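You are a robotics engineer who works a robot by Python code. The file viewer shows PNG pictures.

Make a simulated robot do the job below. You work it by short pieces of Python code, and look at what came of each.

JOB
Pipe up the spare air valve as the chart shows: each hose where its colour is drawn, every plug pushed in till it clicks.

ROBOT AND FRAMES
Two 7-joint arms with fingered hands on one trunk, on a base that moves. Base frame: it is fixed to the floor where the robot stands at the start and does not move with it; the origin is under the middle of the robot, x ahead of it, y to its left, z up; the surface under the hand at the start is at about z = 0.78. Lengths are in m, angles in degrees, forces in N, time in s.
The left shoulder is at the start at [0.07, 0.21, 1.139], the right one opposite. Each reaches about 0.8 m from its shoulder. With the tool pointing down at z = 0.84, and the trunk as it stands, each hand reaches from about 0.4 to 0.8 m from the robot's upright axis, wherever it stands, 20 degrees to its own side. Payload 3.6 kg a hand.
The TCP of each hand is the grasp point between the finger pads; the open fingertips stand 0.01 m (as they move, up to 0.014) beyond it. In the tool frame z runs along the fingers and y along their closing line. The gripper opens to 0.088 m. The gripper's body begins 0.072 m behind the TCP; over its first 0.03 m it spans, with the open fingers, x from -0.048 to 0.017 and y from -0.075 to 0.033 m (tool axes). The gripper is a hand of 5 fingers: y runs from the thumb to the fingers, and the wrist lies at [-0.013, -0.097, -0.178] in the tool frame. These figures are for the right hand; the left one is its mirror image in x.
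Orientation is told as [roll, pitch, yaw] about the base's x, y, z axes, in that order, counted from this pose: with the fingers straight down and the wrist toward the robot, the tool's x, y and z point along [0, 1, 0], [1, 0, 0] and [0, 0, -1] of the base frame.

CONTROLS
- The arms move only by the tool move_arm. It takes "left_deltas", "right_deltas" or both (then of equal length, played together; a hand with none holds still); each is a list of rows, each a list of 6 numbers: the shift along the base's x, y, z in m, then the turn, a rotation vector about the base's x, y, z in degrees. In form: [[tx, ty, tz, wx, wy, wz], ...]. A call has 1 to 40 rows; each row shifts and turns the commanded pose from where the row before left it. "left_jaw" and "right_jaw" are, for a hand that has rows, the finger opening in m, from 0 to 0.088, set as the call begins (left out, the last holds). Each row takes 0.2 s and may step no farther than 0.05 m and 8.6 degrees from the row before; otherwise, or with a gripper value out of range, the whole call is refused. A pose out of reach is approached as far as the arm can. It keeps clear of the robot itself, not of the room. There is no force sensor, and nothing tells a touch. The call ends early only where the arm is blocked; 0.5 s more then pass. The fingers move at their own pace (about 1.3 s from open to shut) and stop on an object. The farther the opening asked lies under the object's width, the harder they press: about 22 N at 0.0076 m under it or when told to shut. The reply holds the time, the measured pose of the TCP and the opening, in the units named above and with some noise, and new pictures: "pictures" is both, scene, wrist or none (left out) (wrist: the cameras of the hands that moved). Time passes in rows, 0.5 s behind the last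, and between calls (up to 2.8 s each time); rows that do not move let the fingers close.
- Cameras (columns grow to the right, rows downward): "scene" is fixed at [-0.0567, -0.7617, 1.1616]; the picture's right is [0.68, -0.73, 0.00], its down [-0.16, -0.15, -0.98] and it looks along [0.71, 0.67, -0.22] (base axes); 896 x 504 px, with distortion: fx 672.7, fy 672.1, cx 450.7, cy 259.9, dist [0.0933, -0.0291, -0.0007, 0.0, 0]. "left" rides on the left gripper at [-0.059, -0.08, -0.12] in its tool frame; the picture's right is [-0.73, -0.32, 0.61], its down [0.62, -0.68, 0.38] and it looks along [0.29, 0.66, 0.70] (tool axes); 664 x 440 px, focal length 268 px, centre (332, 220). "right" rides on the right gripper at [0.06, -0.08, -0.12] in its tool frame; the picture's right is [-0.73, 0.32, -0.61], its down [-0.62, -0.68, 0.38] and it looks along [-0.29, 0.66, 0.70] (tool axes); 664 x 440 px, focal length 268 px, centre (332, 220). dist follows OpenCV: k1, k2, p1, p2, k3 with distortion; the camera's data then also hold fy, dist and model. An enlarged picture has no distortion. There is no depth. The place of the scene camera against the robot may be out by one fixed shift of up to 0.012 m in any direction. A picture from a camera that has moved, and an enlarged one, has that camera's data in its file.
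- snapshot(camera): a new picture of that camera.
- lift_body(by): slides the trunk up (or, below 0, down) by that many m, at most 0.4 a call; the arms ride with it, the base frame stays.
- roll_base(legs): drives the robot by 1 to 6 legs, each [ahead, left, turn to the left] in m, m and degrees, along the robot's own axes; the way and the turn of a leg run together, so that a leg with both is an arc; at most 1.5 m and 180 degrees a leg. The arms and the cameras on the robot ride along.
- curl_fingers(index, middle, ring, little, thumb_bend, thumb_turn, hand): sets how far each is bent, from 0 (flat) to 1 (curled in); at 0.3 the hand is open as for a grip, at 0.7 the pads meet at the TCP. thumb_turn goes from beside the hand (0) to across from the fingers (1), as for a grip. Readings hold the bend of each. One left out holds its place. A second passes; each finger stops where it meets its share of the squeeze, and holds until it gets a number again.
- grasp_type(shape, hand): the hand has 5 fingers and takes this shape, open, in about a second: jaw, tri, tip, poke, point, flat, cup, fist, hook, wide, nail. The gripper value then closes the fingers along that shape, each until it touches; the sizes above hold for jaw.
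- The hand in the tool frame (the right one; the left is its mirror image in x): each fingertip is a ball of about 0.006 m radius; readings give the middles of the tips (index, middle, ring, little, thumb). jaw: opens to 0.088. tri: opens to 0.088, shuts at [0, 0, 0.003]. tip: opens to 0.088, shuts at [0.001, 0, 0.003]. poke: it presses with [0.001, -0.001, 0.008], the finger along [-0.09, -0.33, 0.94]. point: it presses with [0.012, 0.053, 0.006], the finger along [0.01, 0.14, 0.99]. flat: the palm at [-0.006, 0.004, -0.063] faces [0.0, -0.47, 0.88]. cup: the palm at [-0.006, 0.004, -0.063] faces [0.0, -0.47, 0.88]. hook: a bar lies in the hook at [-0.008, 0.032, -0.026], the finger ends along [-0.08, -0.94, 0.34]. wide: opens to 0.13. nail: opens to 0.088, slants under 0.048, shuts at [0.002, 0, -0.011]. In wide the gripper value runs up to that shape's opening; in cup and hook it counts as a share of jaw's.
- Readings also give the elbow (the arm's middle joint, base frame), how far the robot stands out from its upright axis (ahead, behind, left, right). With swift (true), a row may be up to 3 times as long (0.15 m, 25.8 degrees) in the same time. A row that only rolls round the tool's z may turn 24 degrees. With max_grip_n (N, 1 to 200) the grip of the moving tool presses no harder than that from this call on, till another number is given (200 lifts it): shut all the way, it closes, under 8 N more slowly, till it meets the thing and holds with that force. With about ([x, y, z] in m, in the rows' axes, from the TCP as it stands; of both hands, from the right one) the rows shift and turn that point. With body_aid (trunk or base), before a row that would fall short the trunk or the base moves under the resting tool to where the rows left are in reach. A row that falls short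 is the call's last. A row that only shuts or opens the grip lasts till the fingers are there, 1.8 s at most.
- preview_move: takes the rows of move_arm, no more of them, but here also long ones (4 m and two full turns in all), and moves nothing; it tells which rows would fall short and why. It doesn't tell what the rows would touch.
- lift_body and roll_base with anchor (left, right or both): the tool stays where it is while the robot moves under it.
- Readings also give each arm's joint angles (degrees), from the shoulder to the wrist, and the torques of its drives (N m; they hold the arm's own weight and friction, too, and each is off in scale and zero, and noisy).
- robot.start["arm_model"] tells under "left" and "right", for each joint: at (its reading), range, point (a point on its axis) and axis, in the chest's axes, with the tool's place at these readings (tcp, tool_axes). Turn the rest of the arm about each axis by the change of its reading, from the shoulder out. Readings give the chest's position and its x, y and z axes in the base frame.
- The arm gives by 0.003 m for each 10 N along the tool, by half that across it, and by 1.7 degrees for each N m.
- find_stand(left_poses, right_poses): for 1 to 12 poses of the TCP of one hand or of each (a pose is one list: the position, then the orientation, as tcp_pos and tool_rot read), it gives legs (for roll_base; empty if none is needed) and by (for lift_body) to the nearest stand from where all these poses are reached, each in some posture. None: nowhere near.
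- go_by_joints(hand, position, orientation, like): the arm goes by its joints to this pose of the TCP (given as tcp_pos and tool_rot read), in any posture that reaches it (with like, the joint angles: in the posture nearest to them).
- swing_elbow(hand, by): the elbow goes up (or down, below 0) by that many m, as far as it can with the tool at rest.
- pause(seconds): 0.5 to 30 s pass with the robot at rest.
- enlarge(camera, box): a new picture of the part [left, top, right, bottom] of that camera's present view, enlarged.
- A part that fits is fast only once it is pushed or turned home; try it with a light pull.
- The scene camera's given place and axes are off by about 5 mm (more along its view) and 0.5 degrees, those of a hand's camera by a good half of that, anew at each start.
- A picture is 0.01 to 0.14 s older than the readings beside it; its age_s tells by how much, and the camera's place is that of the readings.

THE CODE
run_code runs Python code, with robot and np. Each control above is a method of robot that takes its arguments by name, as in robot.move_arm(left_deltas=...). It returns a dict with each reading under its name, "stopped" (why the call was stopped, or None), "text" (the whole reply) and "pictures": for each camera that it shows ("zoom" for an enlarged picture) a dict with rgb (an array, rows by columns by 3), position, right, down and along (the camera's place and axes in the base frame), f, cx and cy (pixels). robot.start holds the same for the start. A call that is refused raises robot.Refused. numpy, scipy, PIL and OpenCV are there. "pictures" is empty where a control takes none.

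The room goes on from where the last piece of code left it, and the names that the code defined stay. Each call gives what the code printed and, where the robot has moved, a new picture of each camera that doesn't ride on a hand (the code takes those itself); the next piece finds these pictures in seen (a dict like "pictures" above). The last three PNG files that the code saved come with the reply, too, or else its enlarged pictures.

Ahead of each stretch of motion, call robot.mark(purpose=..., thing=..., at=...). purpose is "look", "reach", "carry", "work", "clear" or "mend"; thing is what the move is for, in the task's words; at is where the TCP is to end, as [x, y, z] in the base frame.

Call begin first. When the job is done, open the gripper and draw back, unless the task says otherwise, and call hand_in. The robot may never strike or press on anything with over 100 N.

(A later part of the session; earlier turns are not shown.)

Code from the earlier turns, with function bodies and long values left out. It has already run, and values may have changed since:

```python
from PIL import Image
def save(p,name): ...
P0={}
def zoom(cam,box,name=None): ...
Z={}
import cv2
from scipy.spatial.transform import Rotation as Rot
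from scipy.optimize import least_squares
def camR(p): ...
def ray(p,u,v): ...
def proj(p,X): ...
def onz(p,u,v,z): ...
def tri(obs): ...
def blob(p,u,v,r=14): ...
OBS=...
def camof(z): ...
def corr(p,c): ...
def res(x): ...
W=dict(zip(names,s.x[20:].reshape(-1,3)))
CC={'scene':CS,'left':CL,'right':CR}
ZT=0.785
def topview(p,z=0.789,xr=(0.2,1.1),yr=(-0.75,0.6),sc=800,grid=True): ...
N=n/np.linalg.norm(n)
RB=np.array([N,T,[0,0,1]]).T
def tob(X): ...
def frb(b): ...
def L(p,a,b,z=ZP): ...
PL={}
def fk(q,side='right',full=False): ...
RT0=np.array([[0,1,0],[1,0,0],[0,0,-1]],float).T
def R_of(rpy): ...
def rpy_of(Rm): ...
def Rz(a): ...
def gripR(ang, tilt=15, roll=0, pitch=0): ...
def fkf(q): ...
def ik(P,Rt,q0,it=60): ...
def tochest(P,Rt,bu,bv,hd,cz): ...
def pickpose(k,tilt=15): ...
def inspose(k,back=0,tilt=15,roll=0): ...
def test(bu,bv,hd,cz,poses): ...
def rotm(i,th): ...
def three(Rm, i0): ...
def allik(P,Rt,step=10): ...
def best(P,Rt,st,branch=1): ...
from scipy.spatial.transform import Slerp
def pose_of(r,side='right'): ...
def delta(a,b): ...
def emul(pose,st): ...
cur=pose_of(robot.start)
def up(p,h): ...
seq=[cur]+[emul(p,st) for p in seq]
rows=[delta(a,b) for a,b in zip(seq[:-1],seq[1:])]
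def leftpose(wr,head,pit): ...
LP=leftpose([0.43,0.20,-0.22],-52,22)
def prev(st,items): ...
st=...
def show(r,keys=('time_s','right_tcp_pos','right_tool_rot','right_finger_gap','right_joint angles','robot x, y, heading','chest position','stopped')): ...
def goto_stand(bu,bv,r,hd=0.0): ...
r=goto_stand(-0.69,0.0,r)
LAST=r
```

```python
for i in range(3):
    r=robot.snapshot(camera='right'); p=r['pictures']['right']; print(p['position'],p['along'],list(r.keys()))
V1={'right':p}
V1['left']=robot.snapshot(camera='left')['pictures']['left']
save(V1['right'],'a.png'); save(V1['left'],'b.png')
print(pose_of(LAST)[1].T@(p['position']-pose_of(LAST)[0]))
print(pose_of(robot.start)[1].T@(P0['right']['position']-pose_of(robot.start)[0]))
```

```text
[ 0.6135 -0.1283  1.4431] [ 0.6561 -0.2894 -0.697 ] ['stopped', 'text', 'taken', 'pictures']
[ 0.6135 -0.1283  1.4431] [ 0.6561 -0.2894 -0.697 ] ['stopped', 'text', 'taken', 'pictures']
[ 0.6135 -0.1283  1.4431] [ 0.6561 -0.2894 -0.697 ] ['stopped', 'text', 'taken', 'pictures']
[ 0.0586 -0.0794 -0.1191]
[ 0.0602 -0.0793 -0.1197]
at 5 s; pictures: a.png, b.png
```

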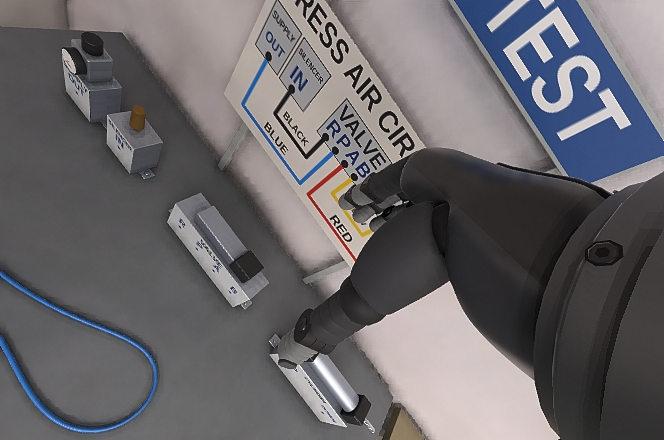

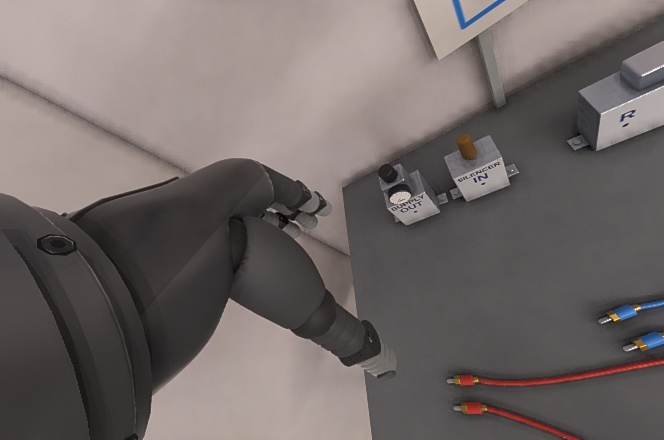

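```python
SZ={'scene':(896,504),'left':(664,440),'right':(664,440)}
# corrections held in each camera's own axes: [dx,dy,dz,rx,ry,rz]
def to_local(p,c): Rc=camR(p); return np.r_[Rc.T@c[:3],Rc.T@c[3:]]
CAL={k:to_local(P0[k],CC[k]) for k in CC}
def cor(p,cam,c=None):
    c=CAL[cam] if c is None else c
    Rc=camR(p); q=dict(p); q['position']=np.array(p['position'])+Rc@c[:3]
    q['right'],q['down'],q['along']=(Rc@Rot.from_rotvec(np.radians(c[3:6])).as_matrix()).T; return q
def snap(cam): return robot.snapshot(camera=cam)['pictures'][cam]
def zoom_at(cam,X,mag=6,full=None,name=None):
    full=full or snap(cam); u,v=proj(cor(full,cam),X); w,h=SZ[cam]; bw,bh=w/mag,h/mag
    if not(0<u<w and 0<v<h) or (np.asarray(X)-full['position'])@full['along']<0: return None
    l=np.clip(u-bw/2,0,w-bw); t_=np.clip(v-bh/2,0,h-bh)
    p=zoom(cam,[int(l),int(t_),int(np.ceil(l+bw)),int(np.ceil(t_+bh))],name); return p
def meta(p): return {k:v for k,v in p.items() if k!='rgb'}
DB=[]  # (landmark, cam, picture data, u, v, sigma px, view id)
for k,o in OBS.items():
    if k[0] in 'yb': continue
    for z,u,v in o: DB.append((k,{'L':'left','R':'right','S':'scene'}[camof(z)],meta(Z[z]),u,v,0.5 if k[0].isupper() else 2.0,0))
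DB.append(('DOWN','scene',meta(Z['cyl']),*blob(Z['cyl'],564,340),0.5,0))
PORTS=['OUT','IN','R','P','A','B','UP','DOWN']
def hole(p,cam,X,rmm=7):
    q=cor(p,cam); u,v=proj(q,X); r=int(max(10,p['f']*rmm/1000/((X-q['position'])@q['along'])))
    g=p['rgb'].astype(float).mean(2); u0,v0=int(u),int(v); a,b=max(v0-r,0),max(u0-r,0)
    sub=g[a:v0+r+1,b:u0+r+1]; lo=np.percentile(sub,0.5); hi=np.median(sub)
    n_,lab,st_,ce=cv2.connectedComponentsWithStats((sub<(lo+hi)/2).astype(np.uint8))
    d=np.linalg.norm(ce[1:]+[b,a]-[u,v],axis=1)+1000*(st_[1:,4]<6); i=1+np.argmin(d)
    msk=cv2.dilate((lab==i).astype(np.uint8),np.ones((5,5),np.uint8))>0
    w=np.clip((hi-0.25*(hi-lo)-sub)/(0.5*(hi-lo)),0,1)*msk; yy,xx=np.indices(sub.shape)
    c=np.array([(w*xx).sum(),(w*yy).sum()])/w.sum()+[b,a]+0.5
    return c,c-[u,v],st_[i,4]
def crop(p,c,r=60,out=200):
    M=np.array([[out/2/r,0,out/2-(c[0]-.5)*out/2/r],[0,out/2/r,out/2-(c[1]-.5)*out/2/r]]); return cv2.warpAffine(p['rgb'],M,(out,out),flags=cv2.INTER_CUBIC)
VID=[0]
def see_ports(cam,ks,name='ports.png',add=True):
    full=snap(cam); tiles=[]; VID[0]+=1; got=[]
    for k in ks:
        p=zoom_at(cam,W[k],6,full)
        if p is None: continue
        c,d,ar=hole(p,cam,W[k]); t_=crop(p,c); cv2.drawMarker(t_,(100,100),(255,0,0),0,8); cv2.putText(t_,k,(3,15),0,.5,(255,255,0)); tiles.append(t_)
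        print(cam,k,np.round(d,1),ar); got.append((k,cam,meta(p),c[0],c[1],0.5,VID[0]))
    if tiles: Image.fromarray(np.hstack(tiles)).save(name)
    if add: DB.extend(got)
    return got
see_ports('left',['OUT','IN','R'],'a.png')
see_ports('scene',PORTS,'b.png')
Z['Lred']=zoom('left',[425,357,536,431],'c.png')
```

```text
left OUT [-1.9  0.9] 146
left IN [-5.7  1.3] 216
left R [-11.7   1.9] 398
scene OUT [-0.1  0.1] 123
scene IN [-0.2 -0.1] 161
scene R [-0.1 -0.2] 242
scene P [ 0.  -0.1] 280
scene A [-0.1 -0.3] 315
scene B [ 0.  -0.2] 363
scene UP [-0.4 -0.1] 637
scene DOWN [-0.4 -0.4] 1003
at 5 s; pictures: a.png, b.png, c.png
```

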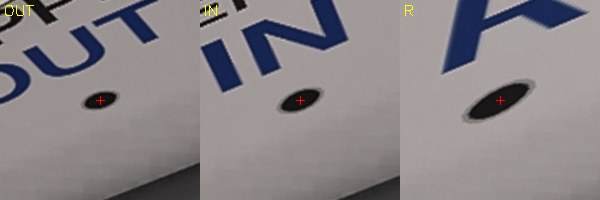

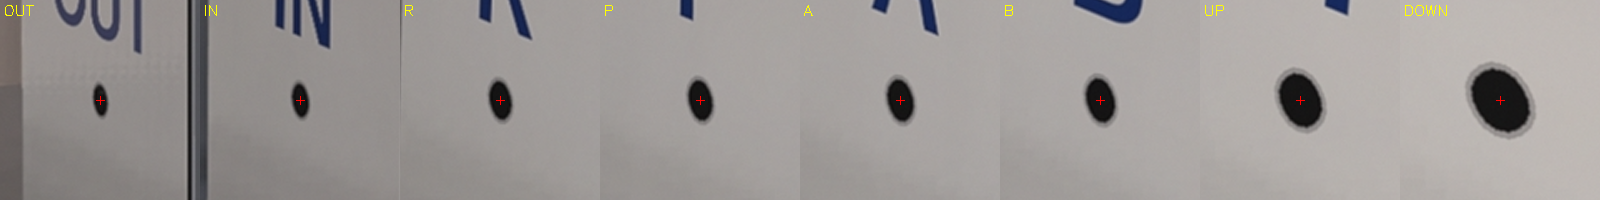

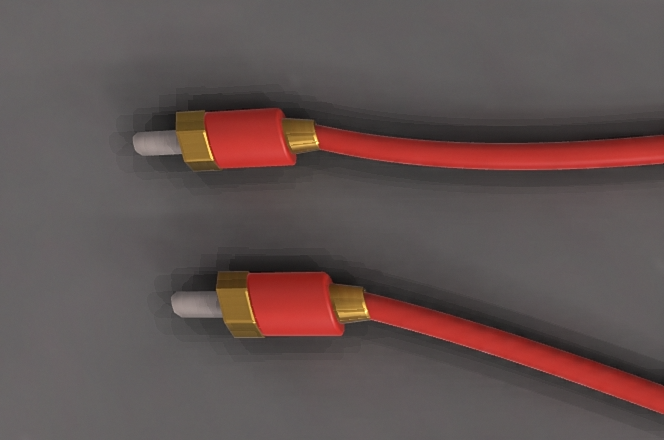

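```python
from scipy.interpolate import PchipInterpolator
def BA(verbose=True):
    global ZT
    lm=sorted({d[0] for d in DB}); li={k:i for i,k in enumerate(lm)}; cams=['scene','left','right']
    views=sorted({(d[1],d[6]) for d in DB if d[1]!='scene'}); vi={v:i for i,v in enumerate(views)}
    pos=np.array([d[2]['position'] for d in DB]); Rc=np.array([camR(d[2]) for d in DB]); ff=np.array([[d[2]['f'],d[2]['cx'],d[2]['cy']] for d in DB])
    uv=np.array([d[3:5] for d in DB]); sg=np.array([d[5] for d in DB]); ci=np.array([cams.index(d[1]) for d in DB]); ii=np.array([li[d[0]] for d in DB]); jj=np.array([vi.get((d[1],d[6]),len(views)) for d in DB])
    bot=[li[k] for k in lm if k in('vBL','vBR','sBR','sBL','oBR','cBL')]; pp=[li[k] for k in PORTS]; nv=len(views)
    def f(x,raw=False):
        C=x[:18].reshape(3,6); Vv=np.vstack([x[23:23+6*nv].reshape(-1,6),np.zeros(6)]); X=x[23+6*nv:].reshape(-1,3)
        c=C[ci]+Vv[jj]; loc=np.einsum('nij,ni->nj',Rc,X[ii]-pos)-c[:,:3]; loc=Rot.from_rotvec(np.radians(c[:,3:])).inv().apply(loc)
        e=loc[:,:2]/loc[:,2:]*ff[:,:1]+ff[:,1:]-uv
        if raw: return e
        nn=np.array([np.cos(x[20]),np.sin(x[20]),0])
        return np.r_[(e/sg[:,None]).ravel(),(X[bot,2]-x[18])/.0007,(X[pp,2]-x[19])/.0001,(X[pp]@nn-x[21])/.0001,x[22],
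          C[0]/[.008,.008,.008,.5,.5,.5],(C[1:]/[.003,.003,.003,.3,.3,.3]).ravel(),(Vv[:-1]/[.0002,.0002,.0002,.02,.02,.02]).ravel()]
    x0=np.r_[np.ravel([CAL[c] for c in cams]),ZT,W['R'][2],np.arctan2(N[1],N[0]),W['R']@N,0,np.zeros(6*nv),np.ravel([W[k] for k in lm])]
    s=least_squares(f,x0,x_scale='jac',loss='soft_l1',f_scale=2)
    for i,c in enumerate(cams): CAL[c]=s.x[6*i:6*i+6]
    for k,X in zip(lm,s.x[23+6*nv:].reshape(-1,3)): W[k]=X
    ZT=s.x[18]; sd=np.sqrt(np.diag(np.linalg.pinv(s.jac.T@s.jac)))
    if verbose:
        print('cost',round(s.cost,1),'n',len(DB),'ZT %.4f+-%.4f'%(ZT,sd[18]),'zport %.4f'%s.x[19],'ang %.2f'%np.degrees(s.x[20]))
        for i,c in enumerate(cams): print(c,np.round(CAL[c]*[1e3,1e3,1e3,1,1,1],2),np.round(sd[6*i:6*i+6]*[1e3,1e3,1e3,1,1,1],2))
        print('view noise max',np.abs(s.x[23:23+6*nv].reshape(-1,6)).max(0)*[1e3,1e3,1e3,1,1,1],'px max',np.abs(f(s.x,True)).max())
        print({k:np.round(tob(W[k]),4).tolist() for k in PORTS})
BA()
def path(start,wps,v=0.04,w=7.5,nmin=2):
    ps=[start]+list(wps); c=[0]
    for a,b in zip(ps[:-1],ps[1:]):
        d=np.array(delta(a,b)); c.append(c[-1]+max(np.linalg.norm(d[:3])/v,np.linalg.norm(d[3:])/w,1e-3))
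    fp=PchipInterpolator(c,np.array([p[0] for p in ps])); fr=Slerp(c,Rot.from_matrix([p[1] for p in ps]))
    n_=max(nmin,int(np.ceil(c[-1]+2)))
    while True:
        k=np.arange(n_)+.5; wt=np.minimum(1,np.minimum(k,n_-k)/2.0); s_=np.clip(np.r_[0,np.cumsum(wt)/wt.sum()]*c[-1],0,c[-1])
        out=[(fp(x),fr(x).as_matrix()) for x in s_]; rows=[delta(a,b) for a,b in zip(out[:-1],out[1:])]; A=np.array(rows)
        if np.linalg.norm(A[:,:3],axis=1).max()<0.049 and np.linalg.norm(A[:,3:],axis=1).max()<8.5: return rows
        n_+=1
MOUNT={s_:(pose_of(robot.start,s_)[1].T@(P0[s_]['position']-pose_of(robot.start,s_)[0]),pose_of(robot.start,s_)[1].T@camR(P0[s_])) for s_ in('left','right')}
print(MOUNT)
r=robot.grasp_type(shape='tri',hand='right'); print(r['right_fingertips'],r['right_bend']); show(r)
CMD={'right':pose_of(r),'left':pose_of(r,'left')}
hov=up(pickpose('y1'),.07)
ch=np.array(r['chest position']); LP=leftpose([0.41,0.23,-0.22],-52,22); LPw=(LP[0]+ch,LP[1])
rr=path(CMD['right'],[hov]); lr=path(CMD['left'],[LPw],nmin=len(rr)); print(len(rr),len(lr))
print(robot.preview_move(right_deltas=rr,left_deltas=lr)['text'])
```

```text
cost 6.0 n 59 ZT 0.7821+-0.0027 zport 0.8264 ang -18.25
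scene [ 8.59  4.65 -2.86 -0.24  0.27 -0.16] [3.85 4.45 4.64 0.17 0.17 0.31]
left [-2.99 -0.1   1.91 -0.1  -0.   -0.15] [2.59 2.49 2.42 0.18 0.08 0.11]
right [ 0.2   2.68 -1.42  0.05 -0.27 -0.25] [2.43 2.6  2.32 0.18 0.23 0.09]
view noise max [0.0408 0.0322 0.0454 0.0043 0.0046 0.001 ] px max 1.3597587478289483
{'OUT': [-0.0003, 0.3789, 0.8264], 'IN': [0.0004, 0.239, 0.8265], 'R': [0.0015, 0.0289, 0.8264], 'P': [0.0018, -0.0311, 0.8264], 'A': [0.0021, -0.0913, 0.8264], 'B': [0.0024, -0.1514, 0.8264], 'UP': [0.0035, -0.3622, 0.8264], 'DOWN': [0.0043, -0.5029, 0.8265]}
{'left': (array([-0.06  , -0.0814, -0.1218]), array([[-0.7257,  0.6235,  0.2909],
       [-0.3224, -0.6817,  0.6568],
       [ 0.6078,  0.3829,  0.6957]])), 'right': (array([ 0.0602, -0.0793, -0.1197]), array([[-0.727 , -0.6227, -0.2893],
       [ 0.3216, -0.6811,  0.6578],
       [-0.6066,  0.3852,  0.6954]]))}
[[0.0068, 0.0491, 0.0016], [-0.007, 0.0497, 0.0026], [-0.0214, -0.0057, -0.0437], [-0.0293, -0.008, -0.0479], [0.0, -0.0502, 0.0002]] [0.31, 0.3, 0.93, 0.93, 0.3, 0.97]
{'time_s': 6.0, 'right_tcp_pos': [0.6942, -0.186, 1.322], 'right_tool_rot': [0.0, 0.1, 0.1], 'right_finger_gap': 0.0865, 'right_joint angles': [-8.6, 124.4, 29.2, 106.7, 108.2, -63.8, 34.0], 'robot x, y, heading': [0.2101, 0.1312, 0.1], 'chest position': [0.2118, 0.1311, 1.2773], 'stopped': None}
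15 15
every row is in reach
left fingertips at the last pose, as now bent (base frame): [[0.74, 0.178, 0.976], [0.752, 0.185, 0.976], [0.762, 0.195, 0.978], [0.766, 0.211, 0.991], [0.691, 0.248, 0.926]]
right fingertips at the last pose, as now bent (base frame): [[0.553, -0.239, 0.865], [0.559, -0.251, 0.861], [0.516, -0.295, 0.902], [0.518, -0.305, 0.904], [0.464, -0.282, 0.864]]
at 6 s; pictures: scene
```

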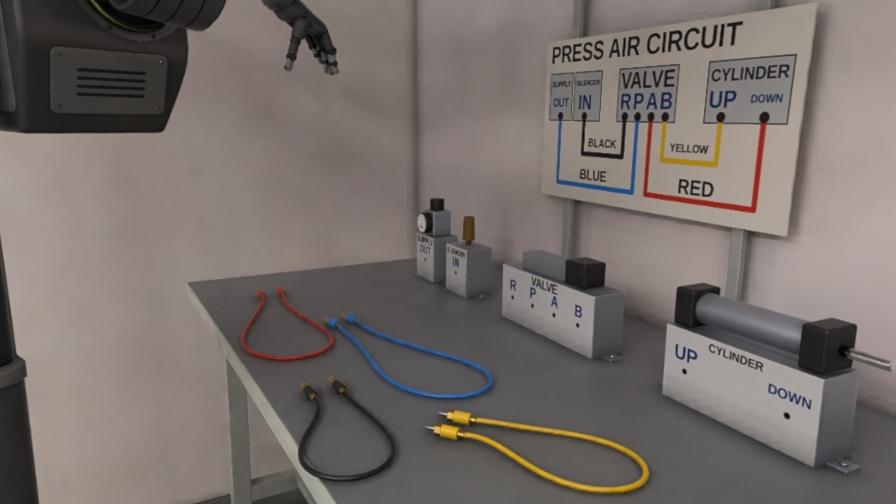

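```python
MOUNT['right']=(np.array([0.06,-0.08,-0.12]),MOUNT['right'][1]); MOUNT['left']=(np.array([-0.059,-0.08,-0.12]),MOUNT['left'][1])
def tcp_from(p,side='right'):
    Rt=camR(p)@MOUNT[side][1].T; return np.array(p['position'])-Rt@MOUNT[side][0],Rt
def report(r):
    global LAST; LAST=r
    T_=tcp_from(snap('right')); d=delta(CMD['right'],T_)
    print('t',r['time_s'],'stopped',r['stopped'],'gap',r['right_finger_gap'],'q',r['right_joint angles'],'chest z',r['chest position'][2])
    print('  tcp bench',tob(T_[0]),'minus cmd (bench mm)',np.round(np.array(d[:3])@RB*1000,1),'deg',np.round(np.array(d[3:])@RB,2),'read-cam',np.round((np.array(r['right_tcp_pos'])-T_[0])*1000,1))
    return T_
def move(wps,jaw=None,v=0.04,w=7.5,nmin=2,check=True,**kw):
    rows=path(CMD['right'],wps,v,w,nmin)
    if check:
        t_=robot.preview_move(right_deltas=rows)['text']
        if 'every row is in reach' not in t_: print(t_); raise RuntimeError('short')
    if jaw is not None: kw['right_jaw']=jaw
    r=robot.move_arm(right_deltas=rows,**kw); CMD['right']=wps[-1]; report(r); return r
r=robot.move_arm(right_deltas=rr,left_deltas=lr,right_jaw=0.028); CMD['right']=hov; CMD['left']=LPw
report(r); print(r['text'])
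save(snap('right'),'a.png'); save(snap('left'),'b.png')
```

```text
t 10.4 stopped None gap 0.0279 q [-40.5, 43.3, 27.2, 107.5, 84.5, -56.6, -36.0] chest z 1.2758
  tcp bench [-0.2769 -0.278   0.8655] minus cmd (bench mm) [0.7 1.3 1.9] deg [0.26 0.01 0.01] read-cam [-2.  -1.1 -1. ]
time_s: 10.4
left_tcp_pos: [0.7191, 0.2152, 0.9549]
left_tool_rot: [-0.1, -30.7, -51.7]
left_finger_gap: 0.0878
left_shape: jaw
left_bend: [0.3, 0.3, 0.3, 0.3, 0.3, 0.97]
left_fingertips: [[-0.0049, 0.048, 0.0023], [0.0091, 0.0497, 0.0031], [0.0229, 0.0496, -0.0005], [0.036, 0.049, -0.0158], [0.0002, -0.0498, 0.0005]]
left_joint angles: [57.4, 54.0, -90.2, 106.4, 2.9, -5.6, 62.0]
left_joint torques: [11.86, 3.12, 4.85, 3.7, -0.12, 0.14, 0.03]
left_elbow: [0.4523, 0.572, 1.1686]
right_tcp_pos: [0.5114, -0.2642, 0.8645]
right_tool_rot: [15.1, -0.2, 21.7]
right_finger_gap: 0.0279
right_shape: tri
right_bend: [0.57, 0.57, 0.95, 0.96, 0.57, 1.0]
right_fingertips: [[0.0068, 0.0203, 0.0031], [-0.0074, 0.02, 0.0031], [-0.0213, -0.0059, -0.0454], [-0.03, -0.0069, -0.0518], [0.0002, -0.0208, 0.0023]]
right_joint angles: [-40.5, 43.3, 27.2, 107.5, 84.5, -56.6, -36.0]
right_joint torques: [-1.38, 8.16, 4.53, 2.66, 0.44, 0.3, -0.07]
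right_elbow: [0.1618, -0.2975, 1.1027]
left joints allow a turn about the tool's z of: [280.0, -80.0]
right joints allow a turn about the tool's z of: [70.0, -80.0]
trunk travel left (down, up): [-0.814, 0.126]
robot x, y, heading: [0.2101, 0.1312, 0.1]
stands out: [0.567, 0.267, 0.506, 0.544]
chest position: [0.2117, 0.1298, 1.2758]
chest axes: [[1.0, 0.0026, -0.0014], [-0.0026, 1.0, 0.0005], [0.0014, -0.0005, 1.0]]
at 10 s; pictures: scene, a.png, b.png
```

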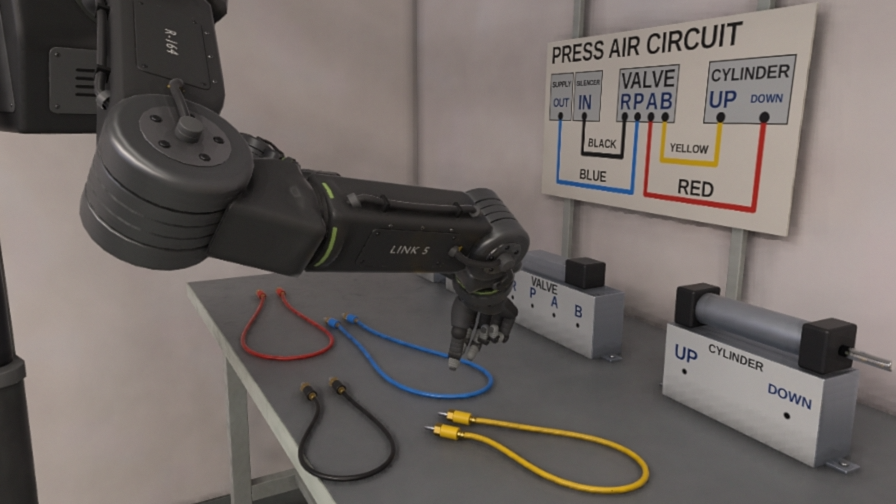

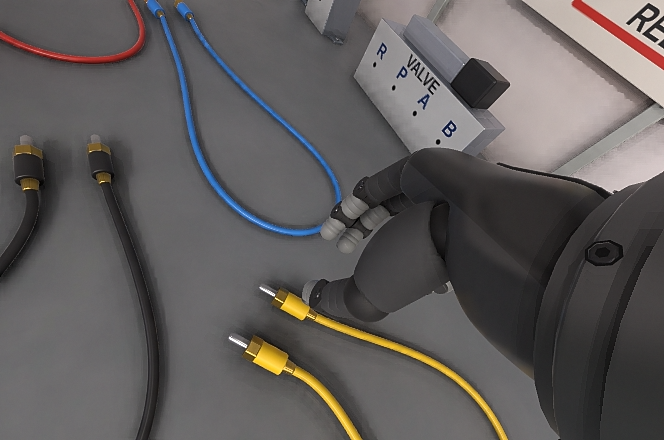

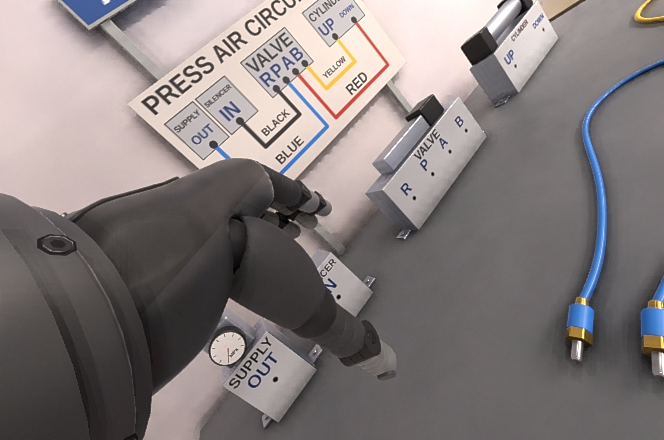

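```python
see_ports('left',['OUT','R','P','A','B','UP','DOWN'],'a.png')
see_ports('right',['R','P','A','B'],'b.png')
BA()
def mid(k): return frb((PL[k][0]+PL[k][1])/2)
Z['Ry1']=zoom_at('right',mid('y1'),6,name='c.png')
Z['Ry2']=zoom_at('right',mid('y2'),6,name='d.png')
im=[np.array(Image.open(f)) for f in('a.png','b.png')]
Image.fromarray(np.vstack([im[0],np.pad(im[1],((0,0),(0,im[0].shape[1]-im[1].shape[1]),(0,0)))])).save('e.png')
```

```text
left OUT [ -0.8 -10.9] 754
left R [-1.8 -9. ] 386
left P [-1.8 -8.7] 338
left A [-2.  -8.5] 316
left B [-2.1 -8.4] 286
left UP [-2.5 -7.4] 206
left DOWN [-2.8 -6.9] 171
right R [ 7.3 -9.8] 399
right P [  8.4 -10.1] 460
right A [  9.6 -10.5] 530
right B [ 11.2 -10.8] 638
cost 14.0 n 70 ZT 0.7838+-0.0018 zport 0.8277 ang -18.34
scene [10.04  5.67  5.64 -0.18  0.16 -0.1 ] [3.04 4.25 2.99 0.17 0.14 0.29]
left [-1.28 -0.16  0.9  -0.12  0.02 -0.07] [1.83 0.77 0.84 0.11 0.05 0.04]
right [-2.4   5.05  0.7   0.22 -0.28 -0.17] [1.14 2.   1.09 0.09 0.11 0.07]
view noise max [0.339  0.0654 0.1609 0.0068 0.0408 0.0128] px max 1.261252062010783
{'OUT': [-0.0027, 0.3762, 0.8277], 'IN': [-0.0022, 0.2367, 0.8277], 'R': [-0.0014, 0.0275, 0.8277], 'P': [-0.0013, -0.0323, 0.8277], 'A': [-0.001, -0.0921, 0.8277], 'B': [-0.0008, -0.1518, 0.8277], 'UP': [-0.0001, -0.3609, 0.8277], 'DOWN': [0.0005, -0.5003, 0.8277]}
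at 10 s; pictures: c.png, d.png, e.png
```

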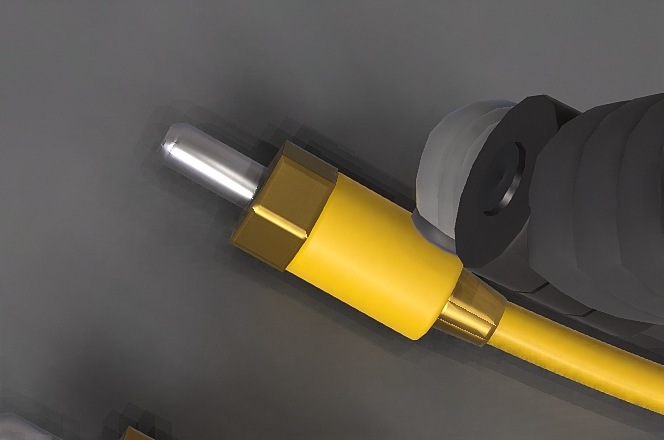

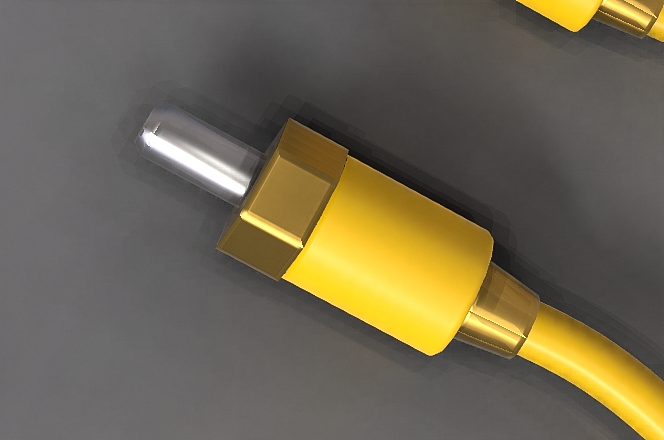

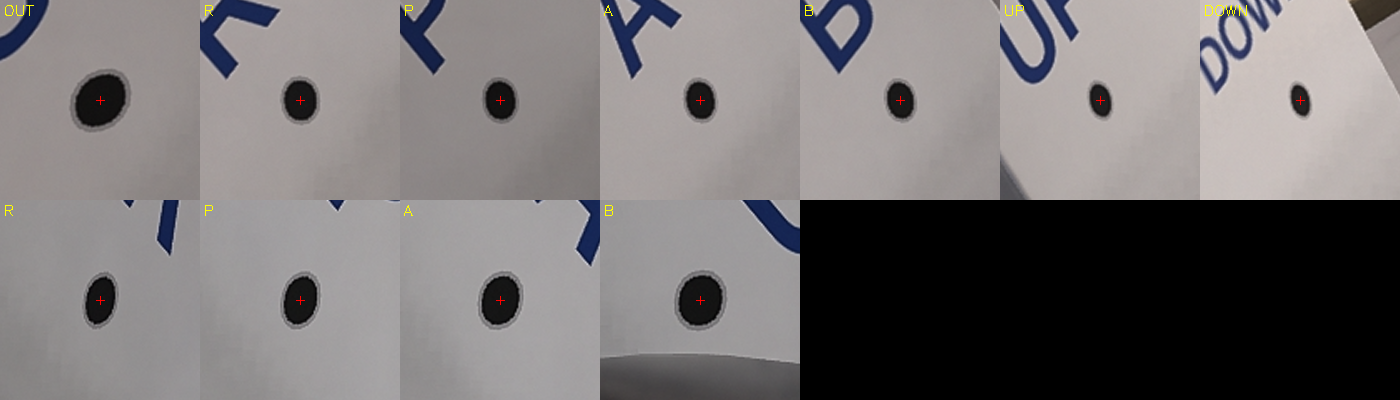

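```python
from scipy.ndimage import map_coordinates, gaussian_filter
DIM=dict(rp=3.0,rb=7.0,s1=14.0,s2=22.0,s3=42.0,s4=50.0,rf0=4.5,rf1=3.5,rt=1.9)
def model_pts(q,tip,d,D=None,parts='pbfhte'):
    D=D or DIM; o=np.array(q['position'])-tip; op=o-d*(o@d); dist=np.linalg.norm(op); e1=op/dist; e2=np.cross(d,e1); P=[];Tn=[];lab=[]
    def sil(ss,rr,l):
        for s_,r_ in zip(ss,rr):
            r_=r_/1000; ca=r_/dist; sa=np.sqrt(1-ca*ca)
            for sg in(1,-1): P.append(tip-d*s_/1000+r_*(ca*e1+sg*sa*e2)); Tn.append(d); lab.append(l)
    def arc(s_,r_,angs,l):
        for a in np.radians(angs): P.append(tip-d*s_/1000+r_/1000*(np.cos(a)*e1+np.sin(a)*e2)); Tn.append(-np.sin(a)*e1+np.cos(a)*e2); lab.append(l)
    cs=(o@d)/np.linalg.norm(o); hid=8*abs(cs)/np.sqrt(1-cs*cs)
    if 'p' in parts:
        hi=12.5-(hid if cs<0 else 0)
        if hi>3.5: sil(np.linspace(2.5,hi,8),[D['rp']]*8,'p')
    if 'b' in parts: sil(np.linspace(23.5+(hid*.5 if cs>0 else 0),39.5,12),[D['rb']]*12,'b')
    if 'f' in parts and cs<0.4: ss=np.linspace(45.5,49.3,3); sil(ss,np.interp(ss,[42,50],[D['rf0'],D['rf1']]),'f')
    if 'h' in parts and cs<0.3: arc(D['s2'],D['rb'],np.linspace(-65,65,12),'h')
    if 't' in parts: arc(0,D['rt'],np.linspace(-50,50,6)+(180 if cs>0 else 0),'t')
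    if 'e' in parts and cs<0.4: arc(D['s4'],D['rf1'],np.linspace(-50,50,5)+(0 if cs>-0.2 else 180),'e') if cs>-0.2 else None
    return np.array(P),np.array(Tn),lab
def edges(q,P,Tn,rng,mask=None):
    if '_g' not in q:
        lab=cv2.cvtColor(q['rgb'],cv2.COLOR_RGB2LAB).astype(float); q['_g']=gaussian_filter(lab*[1,1.5,1.5],(1,1,0))
    uv=proj(q,P); tg=proj(q,P+Tn*1e-4)-uv; tg/=np.linalg.norm(tg,axis=1)[:,None]; nr=np.stack([-tg[:,1],tg[:,0]],1)
    sc=q['f']/((P.mean(0)-q['position'])@q['along'])/1000; R_=max(3,rng*sc); ts=np.arange(-R_-1,R_+1.01,0.5)
    prof=0
    for off in(-2,0,2):
        xy=uv[:,None]+nr[:,None]*ts[None,:,None]+tg[:,None]*off-0.5
        prof=prof+np.stack([map_coordinates(q['_g'][...,c],[xy[...,1],xy[...,0]],order=1,mode='nearest') for c in range(3)],-1)/3
    g=np.linalg.norm(prof[:,2:]-prof[:,:-2],axis=2); tt=ts[1:-1]; gw=np.sqrt(g)*np.exp(-0.5*(tt/R_)**2)
    ismax=(g[:,1:-1]>=g[:,:-2])&(g[:,1:-1]>=g[:,2:]); i=1+np.argmax(gw[:,1:-1]*ismax,1); k=np.arange(len(P))
    a,b,c=g[k,i-1],g[k,i],g[k,i+1]; t_=tt[i]+0.25*(a-c)/np.minimum(a-2*b+c,-1e-6)
    ok=(b>2.5)&ismax[k,i-1]&(uv>3).all(1)&(uv<np.array(q['rgb'].shape[1::-1])-3).all(1)
    E=uv+nr*t_[:,None]
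    if mask is not None:
        for poly in mask: ok&=np.array([cv2.pointPolygonTest(np.array(poly,np.float32),(float(x),float(y)),False)<0 for x,y in uv])
    return E,nr,ok,sc
def fitplug(views,tip,d,rngs=(2,1.2,.7,.4),free=(),prior=None,name='fit.png',parts=None,masks=None,quiet=False):
    tip=np.array(tip,float); d=np.array(d,float)/np.linalg.norm(d); D=dict(DIM); parts=parts or ['pbfhte']*len(views); masks=masks or [None]*len(views)
    for rng in rngs:
      for rep in range(2):
        ob=[edges(q,*model_pts(q,tip,d,D,pa)[:2],rng,mk) for q,pa,mk in zip(views,parts,masks)]
        a=np.cross(d,[0,0,1.]); a/=np.linalg.norm(a); b=np.cross(a,d); c0=tip-d*0.025
        def un(x):
            dd=d+a*x[3]*.02+b*x[4]*.02; dd/=np.linalg.norm(dd); D2=dict(D)
            for i,k in enumerate(free): D2[k]=D[k]+x[5+i]
            return c0+x[:3]/1000+dd*0.025,dd,D2
        def f(x):
            t_,dd,D2=un(x); r=[]
            for q,pa,(E,nr,ok,sc) in zip(views,parts,ob):
                P=model_pts(q,t_,dd,D2,pa)[0]
                if len(P)!=len(E): return np.full(nres[0],10.)
                r+=list((((proj(q,P)-E)*nr).sum(1)/sc/0.1)[ok])
            r+=list(x*0.05)
            if prior: r+=list(prior(t_,dd))
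            nres[0]=len(r); return np.array(r)
        nres=[0]; s=least_squares(f,np.zeros(5+len(free)),loss='cauchy',f_scale=max(1,rng*3),diff_step=None); tip,d,D=un(s.x)
    tiles=[]
    for q,pa,(E,nr,ok,sc) in zip(views,parts,ob):
        c=proj(q,tip-d*.022); r_=sc*33; t_=crop(q,c,r_,440); k=220/r_
        for e,o_,p_ in zip(E,ok,proj(q,model_pts(q,tip,d,D,pa)[0])):
            xy=((p_-c)*k+220)*16; cv2.circle(t_,(int(xy[0]),int(xy[1])),24,(0,255,0) if o_ and np.linalg.norm(e-p_)<.25*sc else (255,0,255),-1,cv2.LINE_AA,4)
        xy=(proj(q,tip)-c)*k+220; cv2.drawMarker(t_,(int(xy[0]),int(xy[1])),(255,0,0),0,8); tiles.append(t_)
    if name: Image.fromarray(np.hstack(tiles)).save(name)
    db=d@RB
    if not quiet: print('tip',tob(tip),'head %.1f pitch %.1f'%(np.degrees(np.arctan2(db[1],db[0])),np.degrees(np.arcsin(db[2]))),'medres %.2f mm'%(np.median(np.abs(s.fun))*.1),{k:round(D[k],2) for k in free},'sd',np.round(np.sqrt(np.diag(np.linalg.pinv(s.jac.T@s.jac)))[:5],2))
    return tip,d
def guess(k): A,B=PL[k]; return frb(A),RB@(A-B)/np.linalg.norm(A-B)
q1=cor(Z['Ry2'],'right'); q2=cor(Z['yel'],'scene')
t2,res_=tri([(q1,148,123),(q2,208,285)]); e2,res2=tri([(q1,530,331),(q2,524,353)]); print(tob(t2),res_,tob(e2),res2,np.linalg.norm(t2-e2))
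y2=fitplug([q1,q2],t2,t2-e2,free=('rp','rb','s2','s4','rf0','rf1'),name='a.png')
q3=cor(Z['Ry1'],'right')
t1,res_=tri([(q3,169,137),(q2,312,176)]); e1,res2=tri([(q3,498,322),(q2,617,238)]); print(tob(t1),res_,tob(e1),res2)
y1=fitplug([q3,q2],t1,t1-e1,free=('rp','rb','s2','s4','rf0','rf1'),name='b.png')
```

```text
[-0.3278 -0.2816  0.7928] [0.0009 0.0009] [-0.296  -0.3199  0.7916] [0.0006 0.0006] 0.04985272876785781
tip [-0.3275 -0.2821  0.7942] head 130.5 pitch 4.6 medres 0.04 mm {'rp': np.float64(1.85), 'rb': np.float64(6.91), 's2': np.float64(21.17), 's4': np.float64(49.28), 'rf0': np.float64(4.44), 'rf1': np.float64(3.49)} sd [0.03 0.04 0.04 0.08 0.13]
[-0.2975 -0.2566  0.7931] [0.0008 0.0008] [-0.2654 -0.2944  0.7915] [0.0005 0.0005]
tip [-0.2972 -0.2568  0.7942] head 130.6 pitch 4.5 medres 0.07 mm {'rp': np.float64(1.92), 'rb': np.float64(6.85), 's2': np.float64(21.11), 's4': np.float64(49.22), 'rf0': np.float64(4.27), 'rf1': np.float64(3.53)} sd [0.04 0.04 0.05 0.13 0.16]
at 10 s; pictures: a.png, b.png
```

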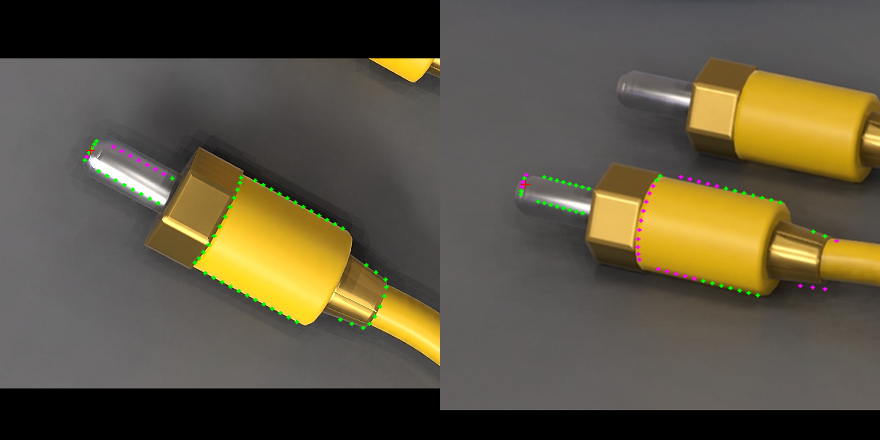

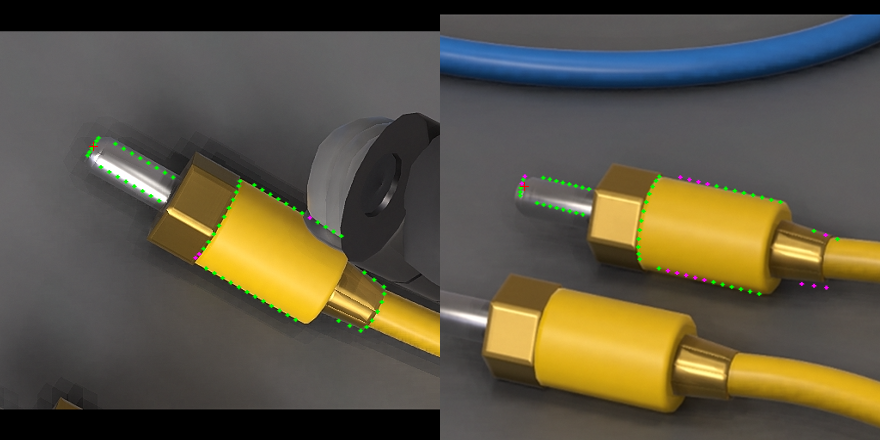

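```python
vr=[d[6] for d in DB if d[1]=='right'][-1]
for k,obs in {'y1tip':[('Ry1','right',168,136,vr),('yel','scene',313,176,0),('Ryel','right',162,152,0)],
 'y2tip':[('Ry2','right',147,122,vr),('yel','scene',209,285,0),('Ryel','right',102,300,0)],
 'y1end':[('Ry1','right',497,323,vr),('yel','scene',620,239,0),('Ryel','right',354,184,0)],
 'y2end':[('Ry2','right',529,331,vr),('yel','scene',527,354,0),('Ryel','right',307,325,0)]}.items():
    for z,c,u,v,vid in obs: DB.append((k,c,meta(Z[z]),u,v,2.0,vid))
BA()
q1=cor(Z['Ry2'],'right'); q2=cor(Z['yel'],'scene'); q3=cor(Z['Ry1'],'right')
print({k:tob(W[k]) for k in['y1tip','y1end','y2tip','y2end']})
y2=fitplug([q1,q2],W['y2tip'],W['y2tip']-W['y2end'],rngs=(.8,.5,.4),free=('rb','s2','s4','rf0','rf1'),parts=['bfhte']*2,name='a.png')
y1=fitplug([q3,q2],W['y1tip'],W['y1tip']-W['y1end'],rngs=(.8,.5,.4),free=('rb','s2','s4','rf0','rf1'),parts=['bfhte']*2,name='b.png')
# fingertips drawn into the hand picture
p=snap('right'); Tc=tcp_from(p); zq=cor(zoom('right',[280,180,400,330]),'right'); im=zq['rgb'].copy()
for ft in LAST['right_fingertips']:
    X=Tc[0]+Tc[1]@np.array(ft); u,v=proj(zq,X); cv2.circle(im,(int(u),int(v)),int(zq['f']*.006/((X-zq['position'])@zq['along'])),(255,0,0),1)
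Image.fromarray(im).save('c.png')
```

```text
cost 17.8 n 82 ZT 0.7838+-0.0017 zport 0.8277 ang -18.34
scene [ 9.45  9.7   6.6  -0.02  0.18 -0.36] [2.14 3.25 2.15 0.12 0.11 0.21]
left [-1.18 -0.25  0.87 -0.13  0.01 -0.07] [1.75 0.75 0.8  0.1  0.05 0.04]
right [-3.25  5.4   0.56  0.25 -0.19 -0.16] [0.94 1.91 0.93 0.08 0.08 0.07]
view noise max [0.3374 0.0714 0.1679 0.0115 0.0401 0.0132] px max 1.8382737404416503
{'OUT': [-0.0028, 0.3762, 0.8277], 'IN': [-0.0022, 0.2367, 0.8277], 'R': [-0.0014, 0.0275, 0.8277], 'P': [-0.0013, -0.0323, 0.8277], 'A': [-0.001, -0.0921, 0.8277], 'B': [-0.0008, -0.1518, 0.8277], 'UP': [-0.0001, -0.3608, 0.8277], 'DOWN': [0.0005, -0.5001, 0.8277]}
{'y1tip': array([-0.2972, -0.2561,  0.7911]), 'y1end': array([-0.2649, -0.2943,  0.7896]), 'y2tip': array([-0.3277, -0.2814,  0.7909]), 'y2end': array([-0.2957, -0.32  ,  0.7896])}
tip [-0.3276 -0.2815  0.7909] head 129.8 pitch 1.4 medres 0.03 mm {'rb': np.float64(6.91), 's2': np.float64(21.82), 's4': np.float64(49.53), 'rf0': np.float64(4.39), 'rf1': np.float64(3.46)} sd [0.03 0.04 0.04 0.12 0.16]
tip [-0.2971 -0.2561  0.791 ] head 129.9 pitch 1.4 medres 0.02 mm {'rb': np.float64(6.85), 's2': np.float64(21.83), 's4': np.float64(49.55), 'rf0': np.float64(4.32), 'rf1': np.float64(3.4)} sd [0.03 0.05 0.04 0.15 0.17]
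at 10 s; pictures: a.png, b.png, c.png
```

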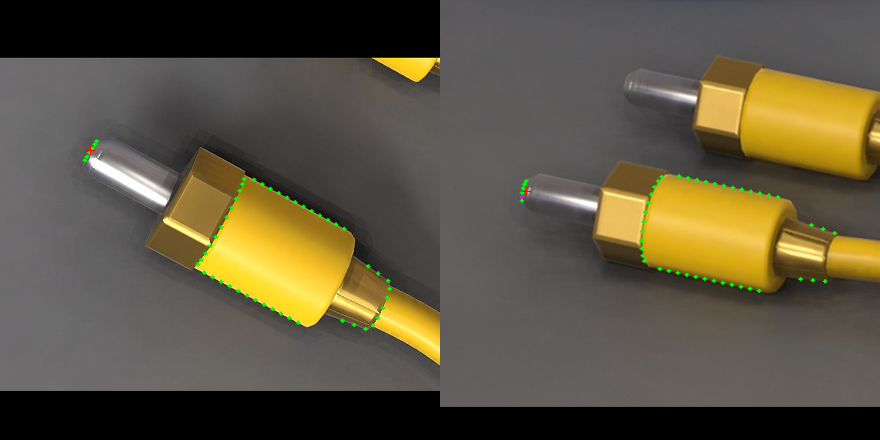

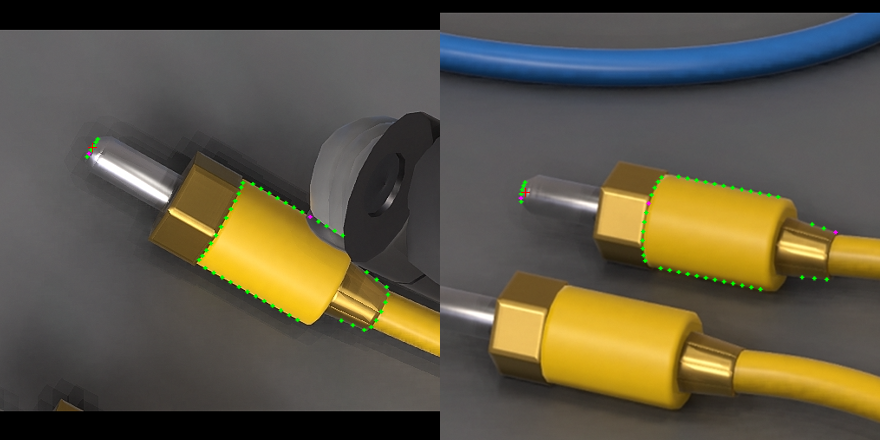

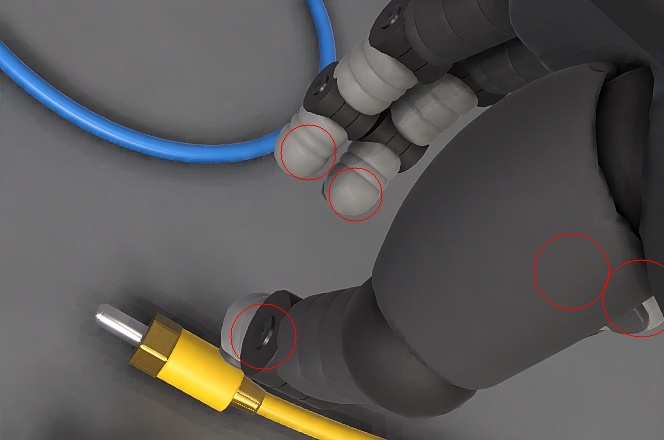

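```python
DIM.update(rb=6.9,s2=21.85,s4=49.6,rf0=4.38,rf1=3.45,rp=2.9)
GD=0.032; OFF=[]
def grip_for(pl,tilt=15,dz=0.0):
    tip,d=pl; db=d@RB; c=tip-d*GD; c=c+[0,0,0.0035+dz]
    return c,gripR(np.degrees(np.arctan2(db[1],db[0])),tilt)
def here(): return tcp_from(snap('right'))
def move(wps,jaw=None,v=0.04,w=7.5,nmin=2,check=True,**kw):
    CMD['right']=here(); rows=path(CMD['right'],wps,v,w,nmin)
    if check:
        t_=robot.preview_move(right_deltas=rows)['text']
        if 'every row is in reach' not in t_: print(t_); raise RuntimeError('short')
    if jaw is not None: kw['right_jaw']=jaw
    r=robot.move_arm(right_deltas=rows,**kw); CMD['right']=wps[-1]; T_=report(r); OFF.append(T_[1].T@(np.array(r['right_tcp_pos'])-T_[0])); return r
g=grip_for(y1)
r=move([up(g,.012),g],v=0.015)
print(r['right_fingertips'],r['right_joint torques'])
a=zoom('right',[270,200,420,330],'a.png'); a=zoom_at('scene',g[0],6,name='b.png')
```

```text
t 12.2 stopped None gap 0.0279 q [-33.8, 39.3, 18.5, 95.5, 83.7, -52.4, -45.9] chest z 1.2758
  tcp bench [-0.2813 -0.2827  0.794 ] minus cmd (bench mm) [-4.7 -2.   0.3] deg [-0.14  0.06 -0.08] read-cam [ 0.7  1.1 -0. ]
[[0.0068, 0.0203, 0.0031], [-0.0074, 0.02, 0.0031], [-0.0213, -0.0059, -0.0454], [-0.03, -0.0069, -0.0518], [0.0002, -0.0208, 0.0023]] [-0.43, 8.2, 4.23, 2.64, 0.37, 0.27, -0.09]
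at 12 s; pictures: scene, a.png, b.png
```

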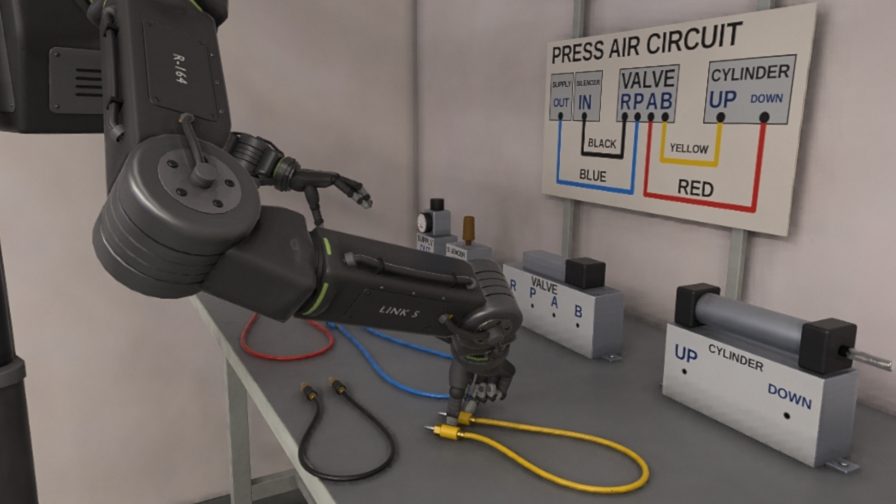

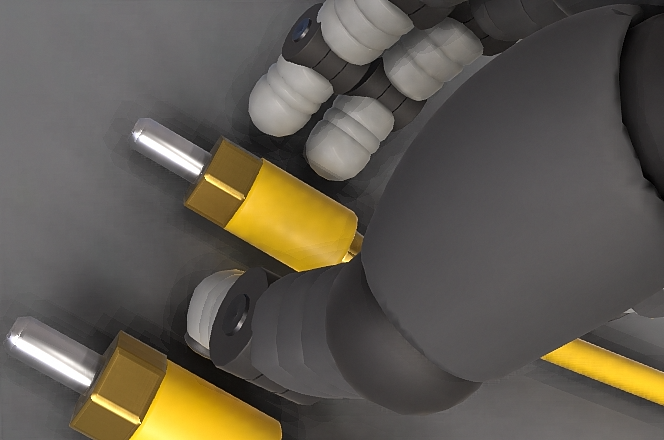

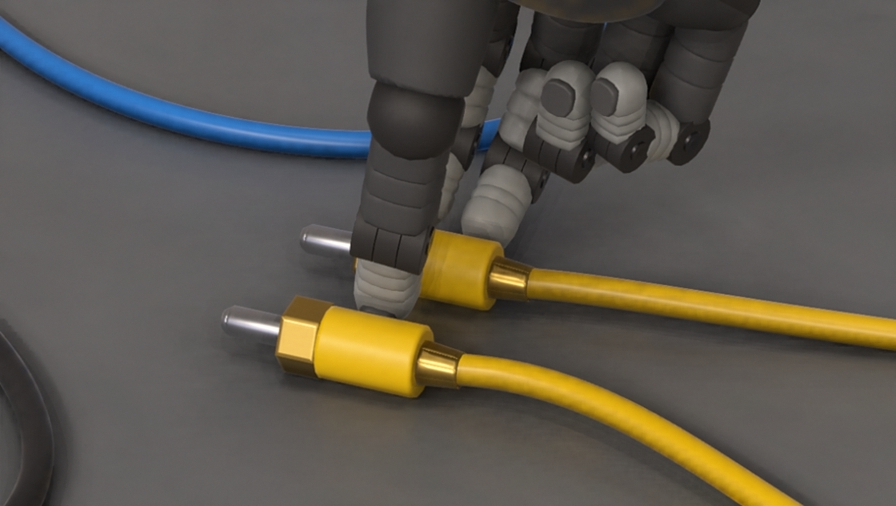

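```python
Tc=here(); print(tob(Tc[0]),tob(g[0]),tob(LAST['right_tcp_pos']),rpy_of(Tc[1]),LAST['right_tool_rot'])
def fkw(r):
    P,Rt,_,_=fkf(np.array(r['right_joint angles'])); Cx=np.array(r['chest axes']).T; return np.array(r['chest position'])+Cx@P
print('fk',tob(fkw(LAST)))
za=zoom_at('right',y1[0]-y1[1]*.02,6); zb=zoom_at('right',y2[0]-y2[1]*.02,6)
pz=lambda z0:(lambda t,d:[(t[2]-z0)/.0001,(d[2]-.024)/.003])
a=fitplug([cor(za,'right')],*y1,rngs=(3,2,1,.5),parts=['bht'],prior=pz(y1[0][2]),name='a.png')
b=fitplug([cor(zb,'right')],*y2,rngs=(3,2,1,.5),parts=['bfhte'],prior=pz(y2[0][2]),name='b.png')
got=see_ports('right',['R','P','A','B'],'c.png',add=False)
print(LAST['text'])
```

```text
[-0.2813 -0.2827  0.794 ] [-0.2766 -0.2806  0.7937] [-0.281  -0.2814  0.794 ] [14.9267  0.1336 21.2394] [15.0, 0.1, 21.2]
fk [-0.2827 -0.2811  0.7936]
tip [-0.2989 -0.2585  0.7897] head 129.7 pitch 1.2 medres 0.03 mm {} sd [0.18 0.06 0.29 0.25 0.19]
tip [-0.3284 -0.283   0.7908] head 131.8 pitch 1.3 medres 0.12 mm {} sd [0.11 0.06 0.15 0.3  0.19]
right R [ 0.5 10.9] 596
right P [ 0.6 11.7] 691
right A [ 0.7 12.6] 833
right B [ 0.8 13.6] 963
time_s: 12.2
left_tcp_pos: [0.7191, 0.2151, 0.955]
left_tool_rot: [-0.1, -30.7, -51.7]
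left_finger_gap: 0.0878
left_shape: jaw
left_bend: [0.3, 0.3, 0.3, 0.3, 0.3, 0.97]
left_fingertips: [[-0.0049, 0.048, 0.0023], [0.0091, 0.0497, 0.0031], [0.0229, 0.0496, -0.0005], [0.036, 0.049, -0.0158], [0.0002, -0.0498, 0.0005]]
left_joint angles: [57.4, 54.0, -90.3, 106.4, 2.9, -5.6, 62.0]
left_joint torques: [10.7, 2.87, 4.99, 3.56, -0.19, 0.2, 0.05]
left_elbow: [0.4523, 0.572, 1.1686]
right_tcp_pos: [0.5085, -0.2651, 0.794]
right_tool_rot: [15.0, 0.1, 21.2]
right_finger_gap: 0.0279
right_shape: tri
right_bend: [0.57, 0.57, 0.95, 0.96, 0.57, 1.0]
right_fingertips: [[0.0068, 0.0203, 0.0031], [-0.0074, 0.02, 0.0031], [-0.0213, -0.0059, -0.0454], [-0.03, -0.0069, -0.0518], [0.0002, -0.0208, 0.0023]]
right_joint angles: [-33.8, 39.3, 18.5, 95.5, 83.7, -52.4, -45.9]
right_joint torques: [-0.43, 8.2, 4.23, 2.64, 0.37, 0.27, -0.09]
right_elbow: [0.1763, -0.2803, 1.0717]
right joints allow a turn about the tool's z of: [80.0, -140.0]
trunk travel left (down, up): [-0.814, 0.126]
robot x, y, heading: [0.2101, 0.1312, 0.1]
stands out: [0.567, 0.267, 0.506, 0.546]
chest position: [0.2118, 0.1299, 1.2758]
chest axes: [[1.0, 0.0026, -0.0015], [-0.0026, 1.0, 0.0004], [0.0015, -0.0004, 1.0]]
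at 12 s; pictures: a.png, b.png, c.png
```

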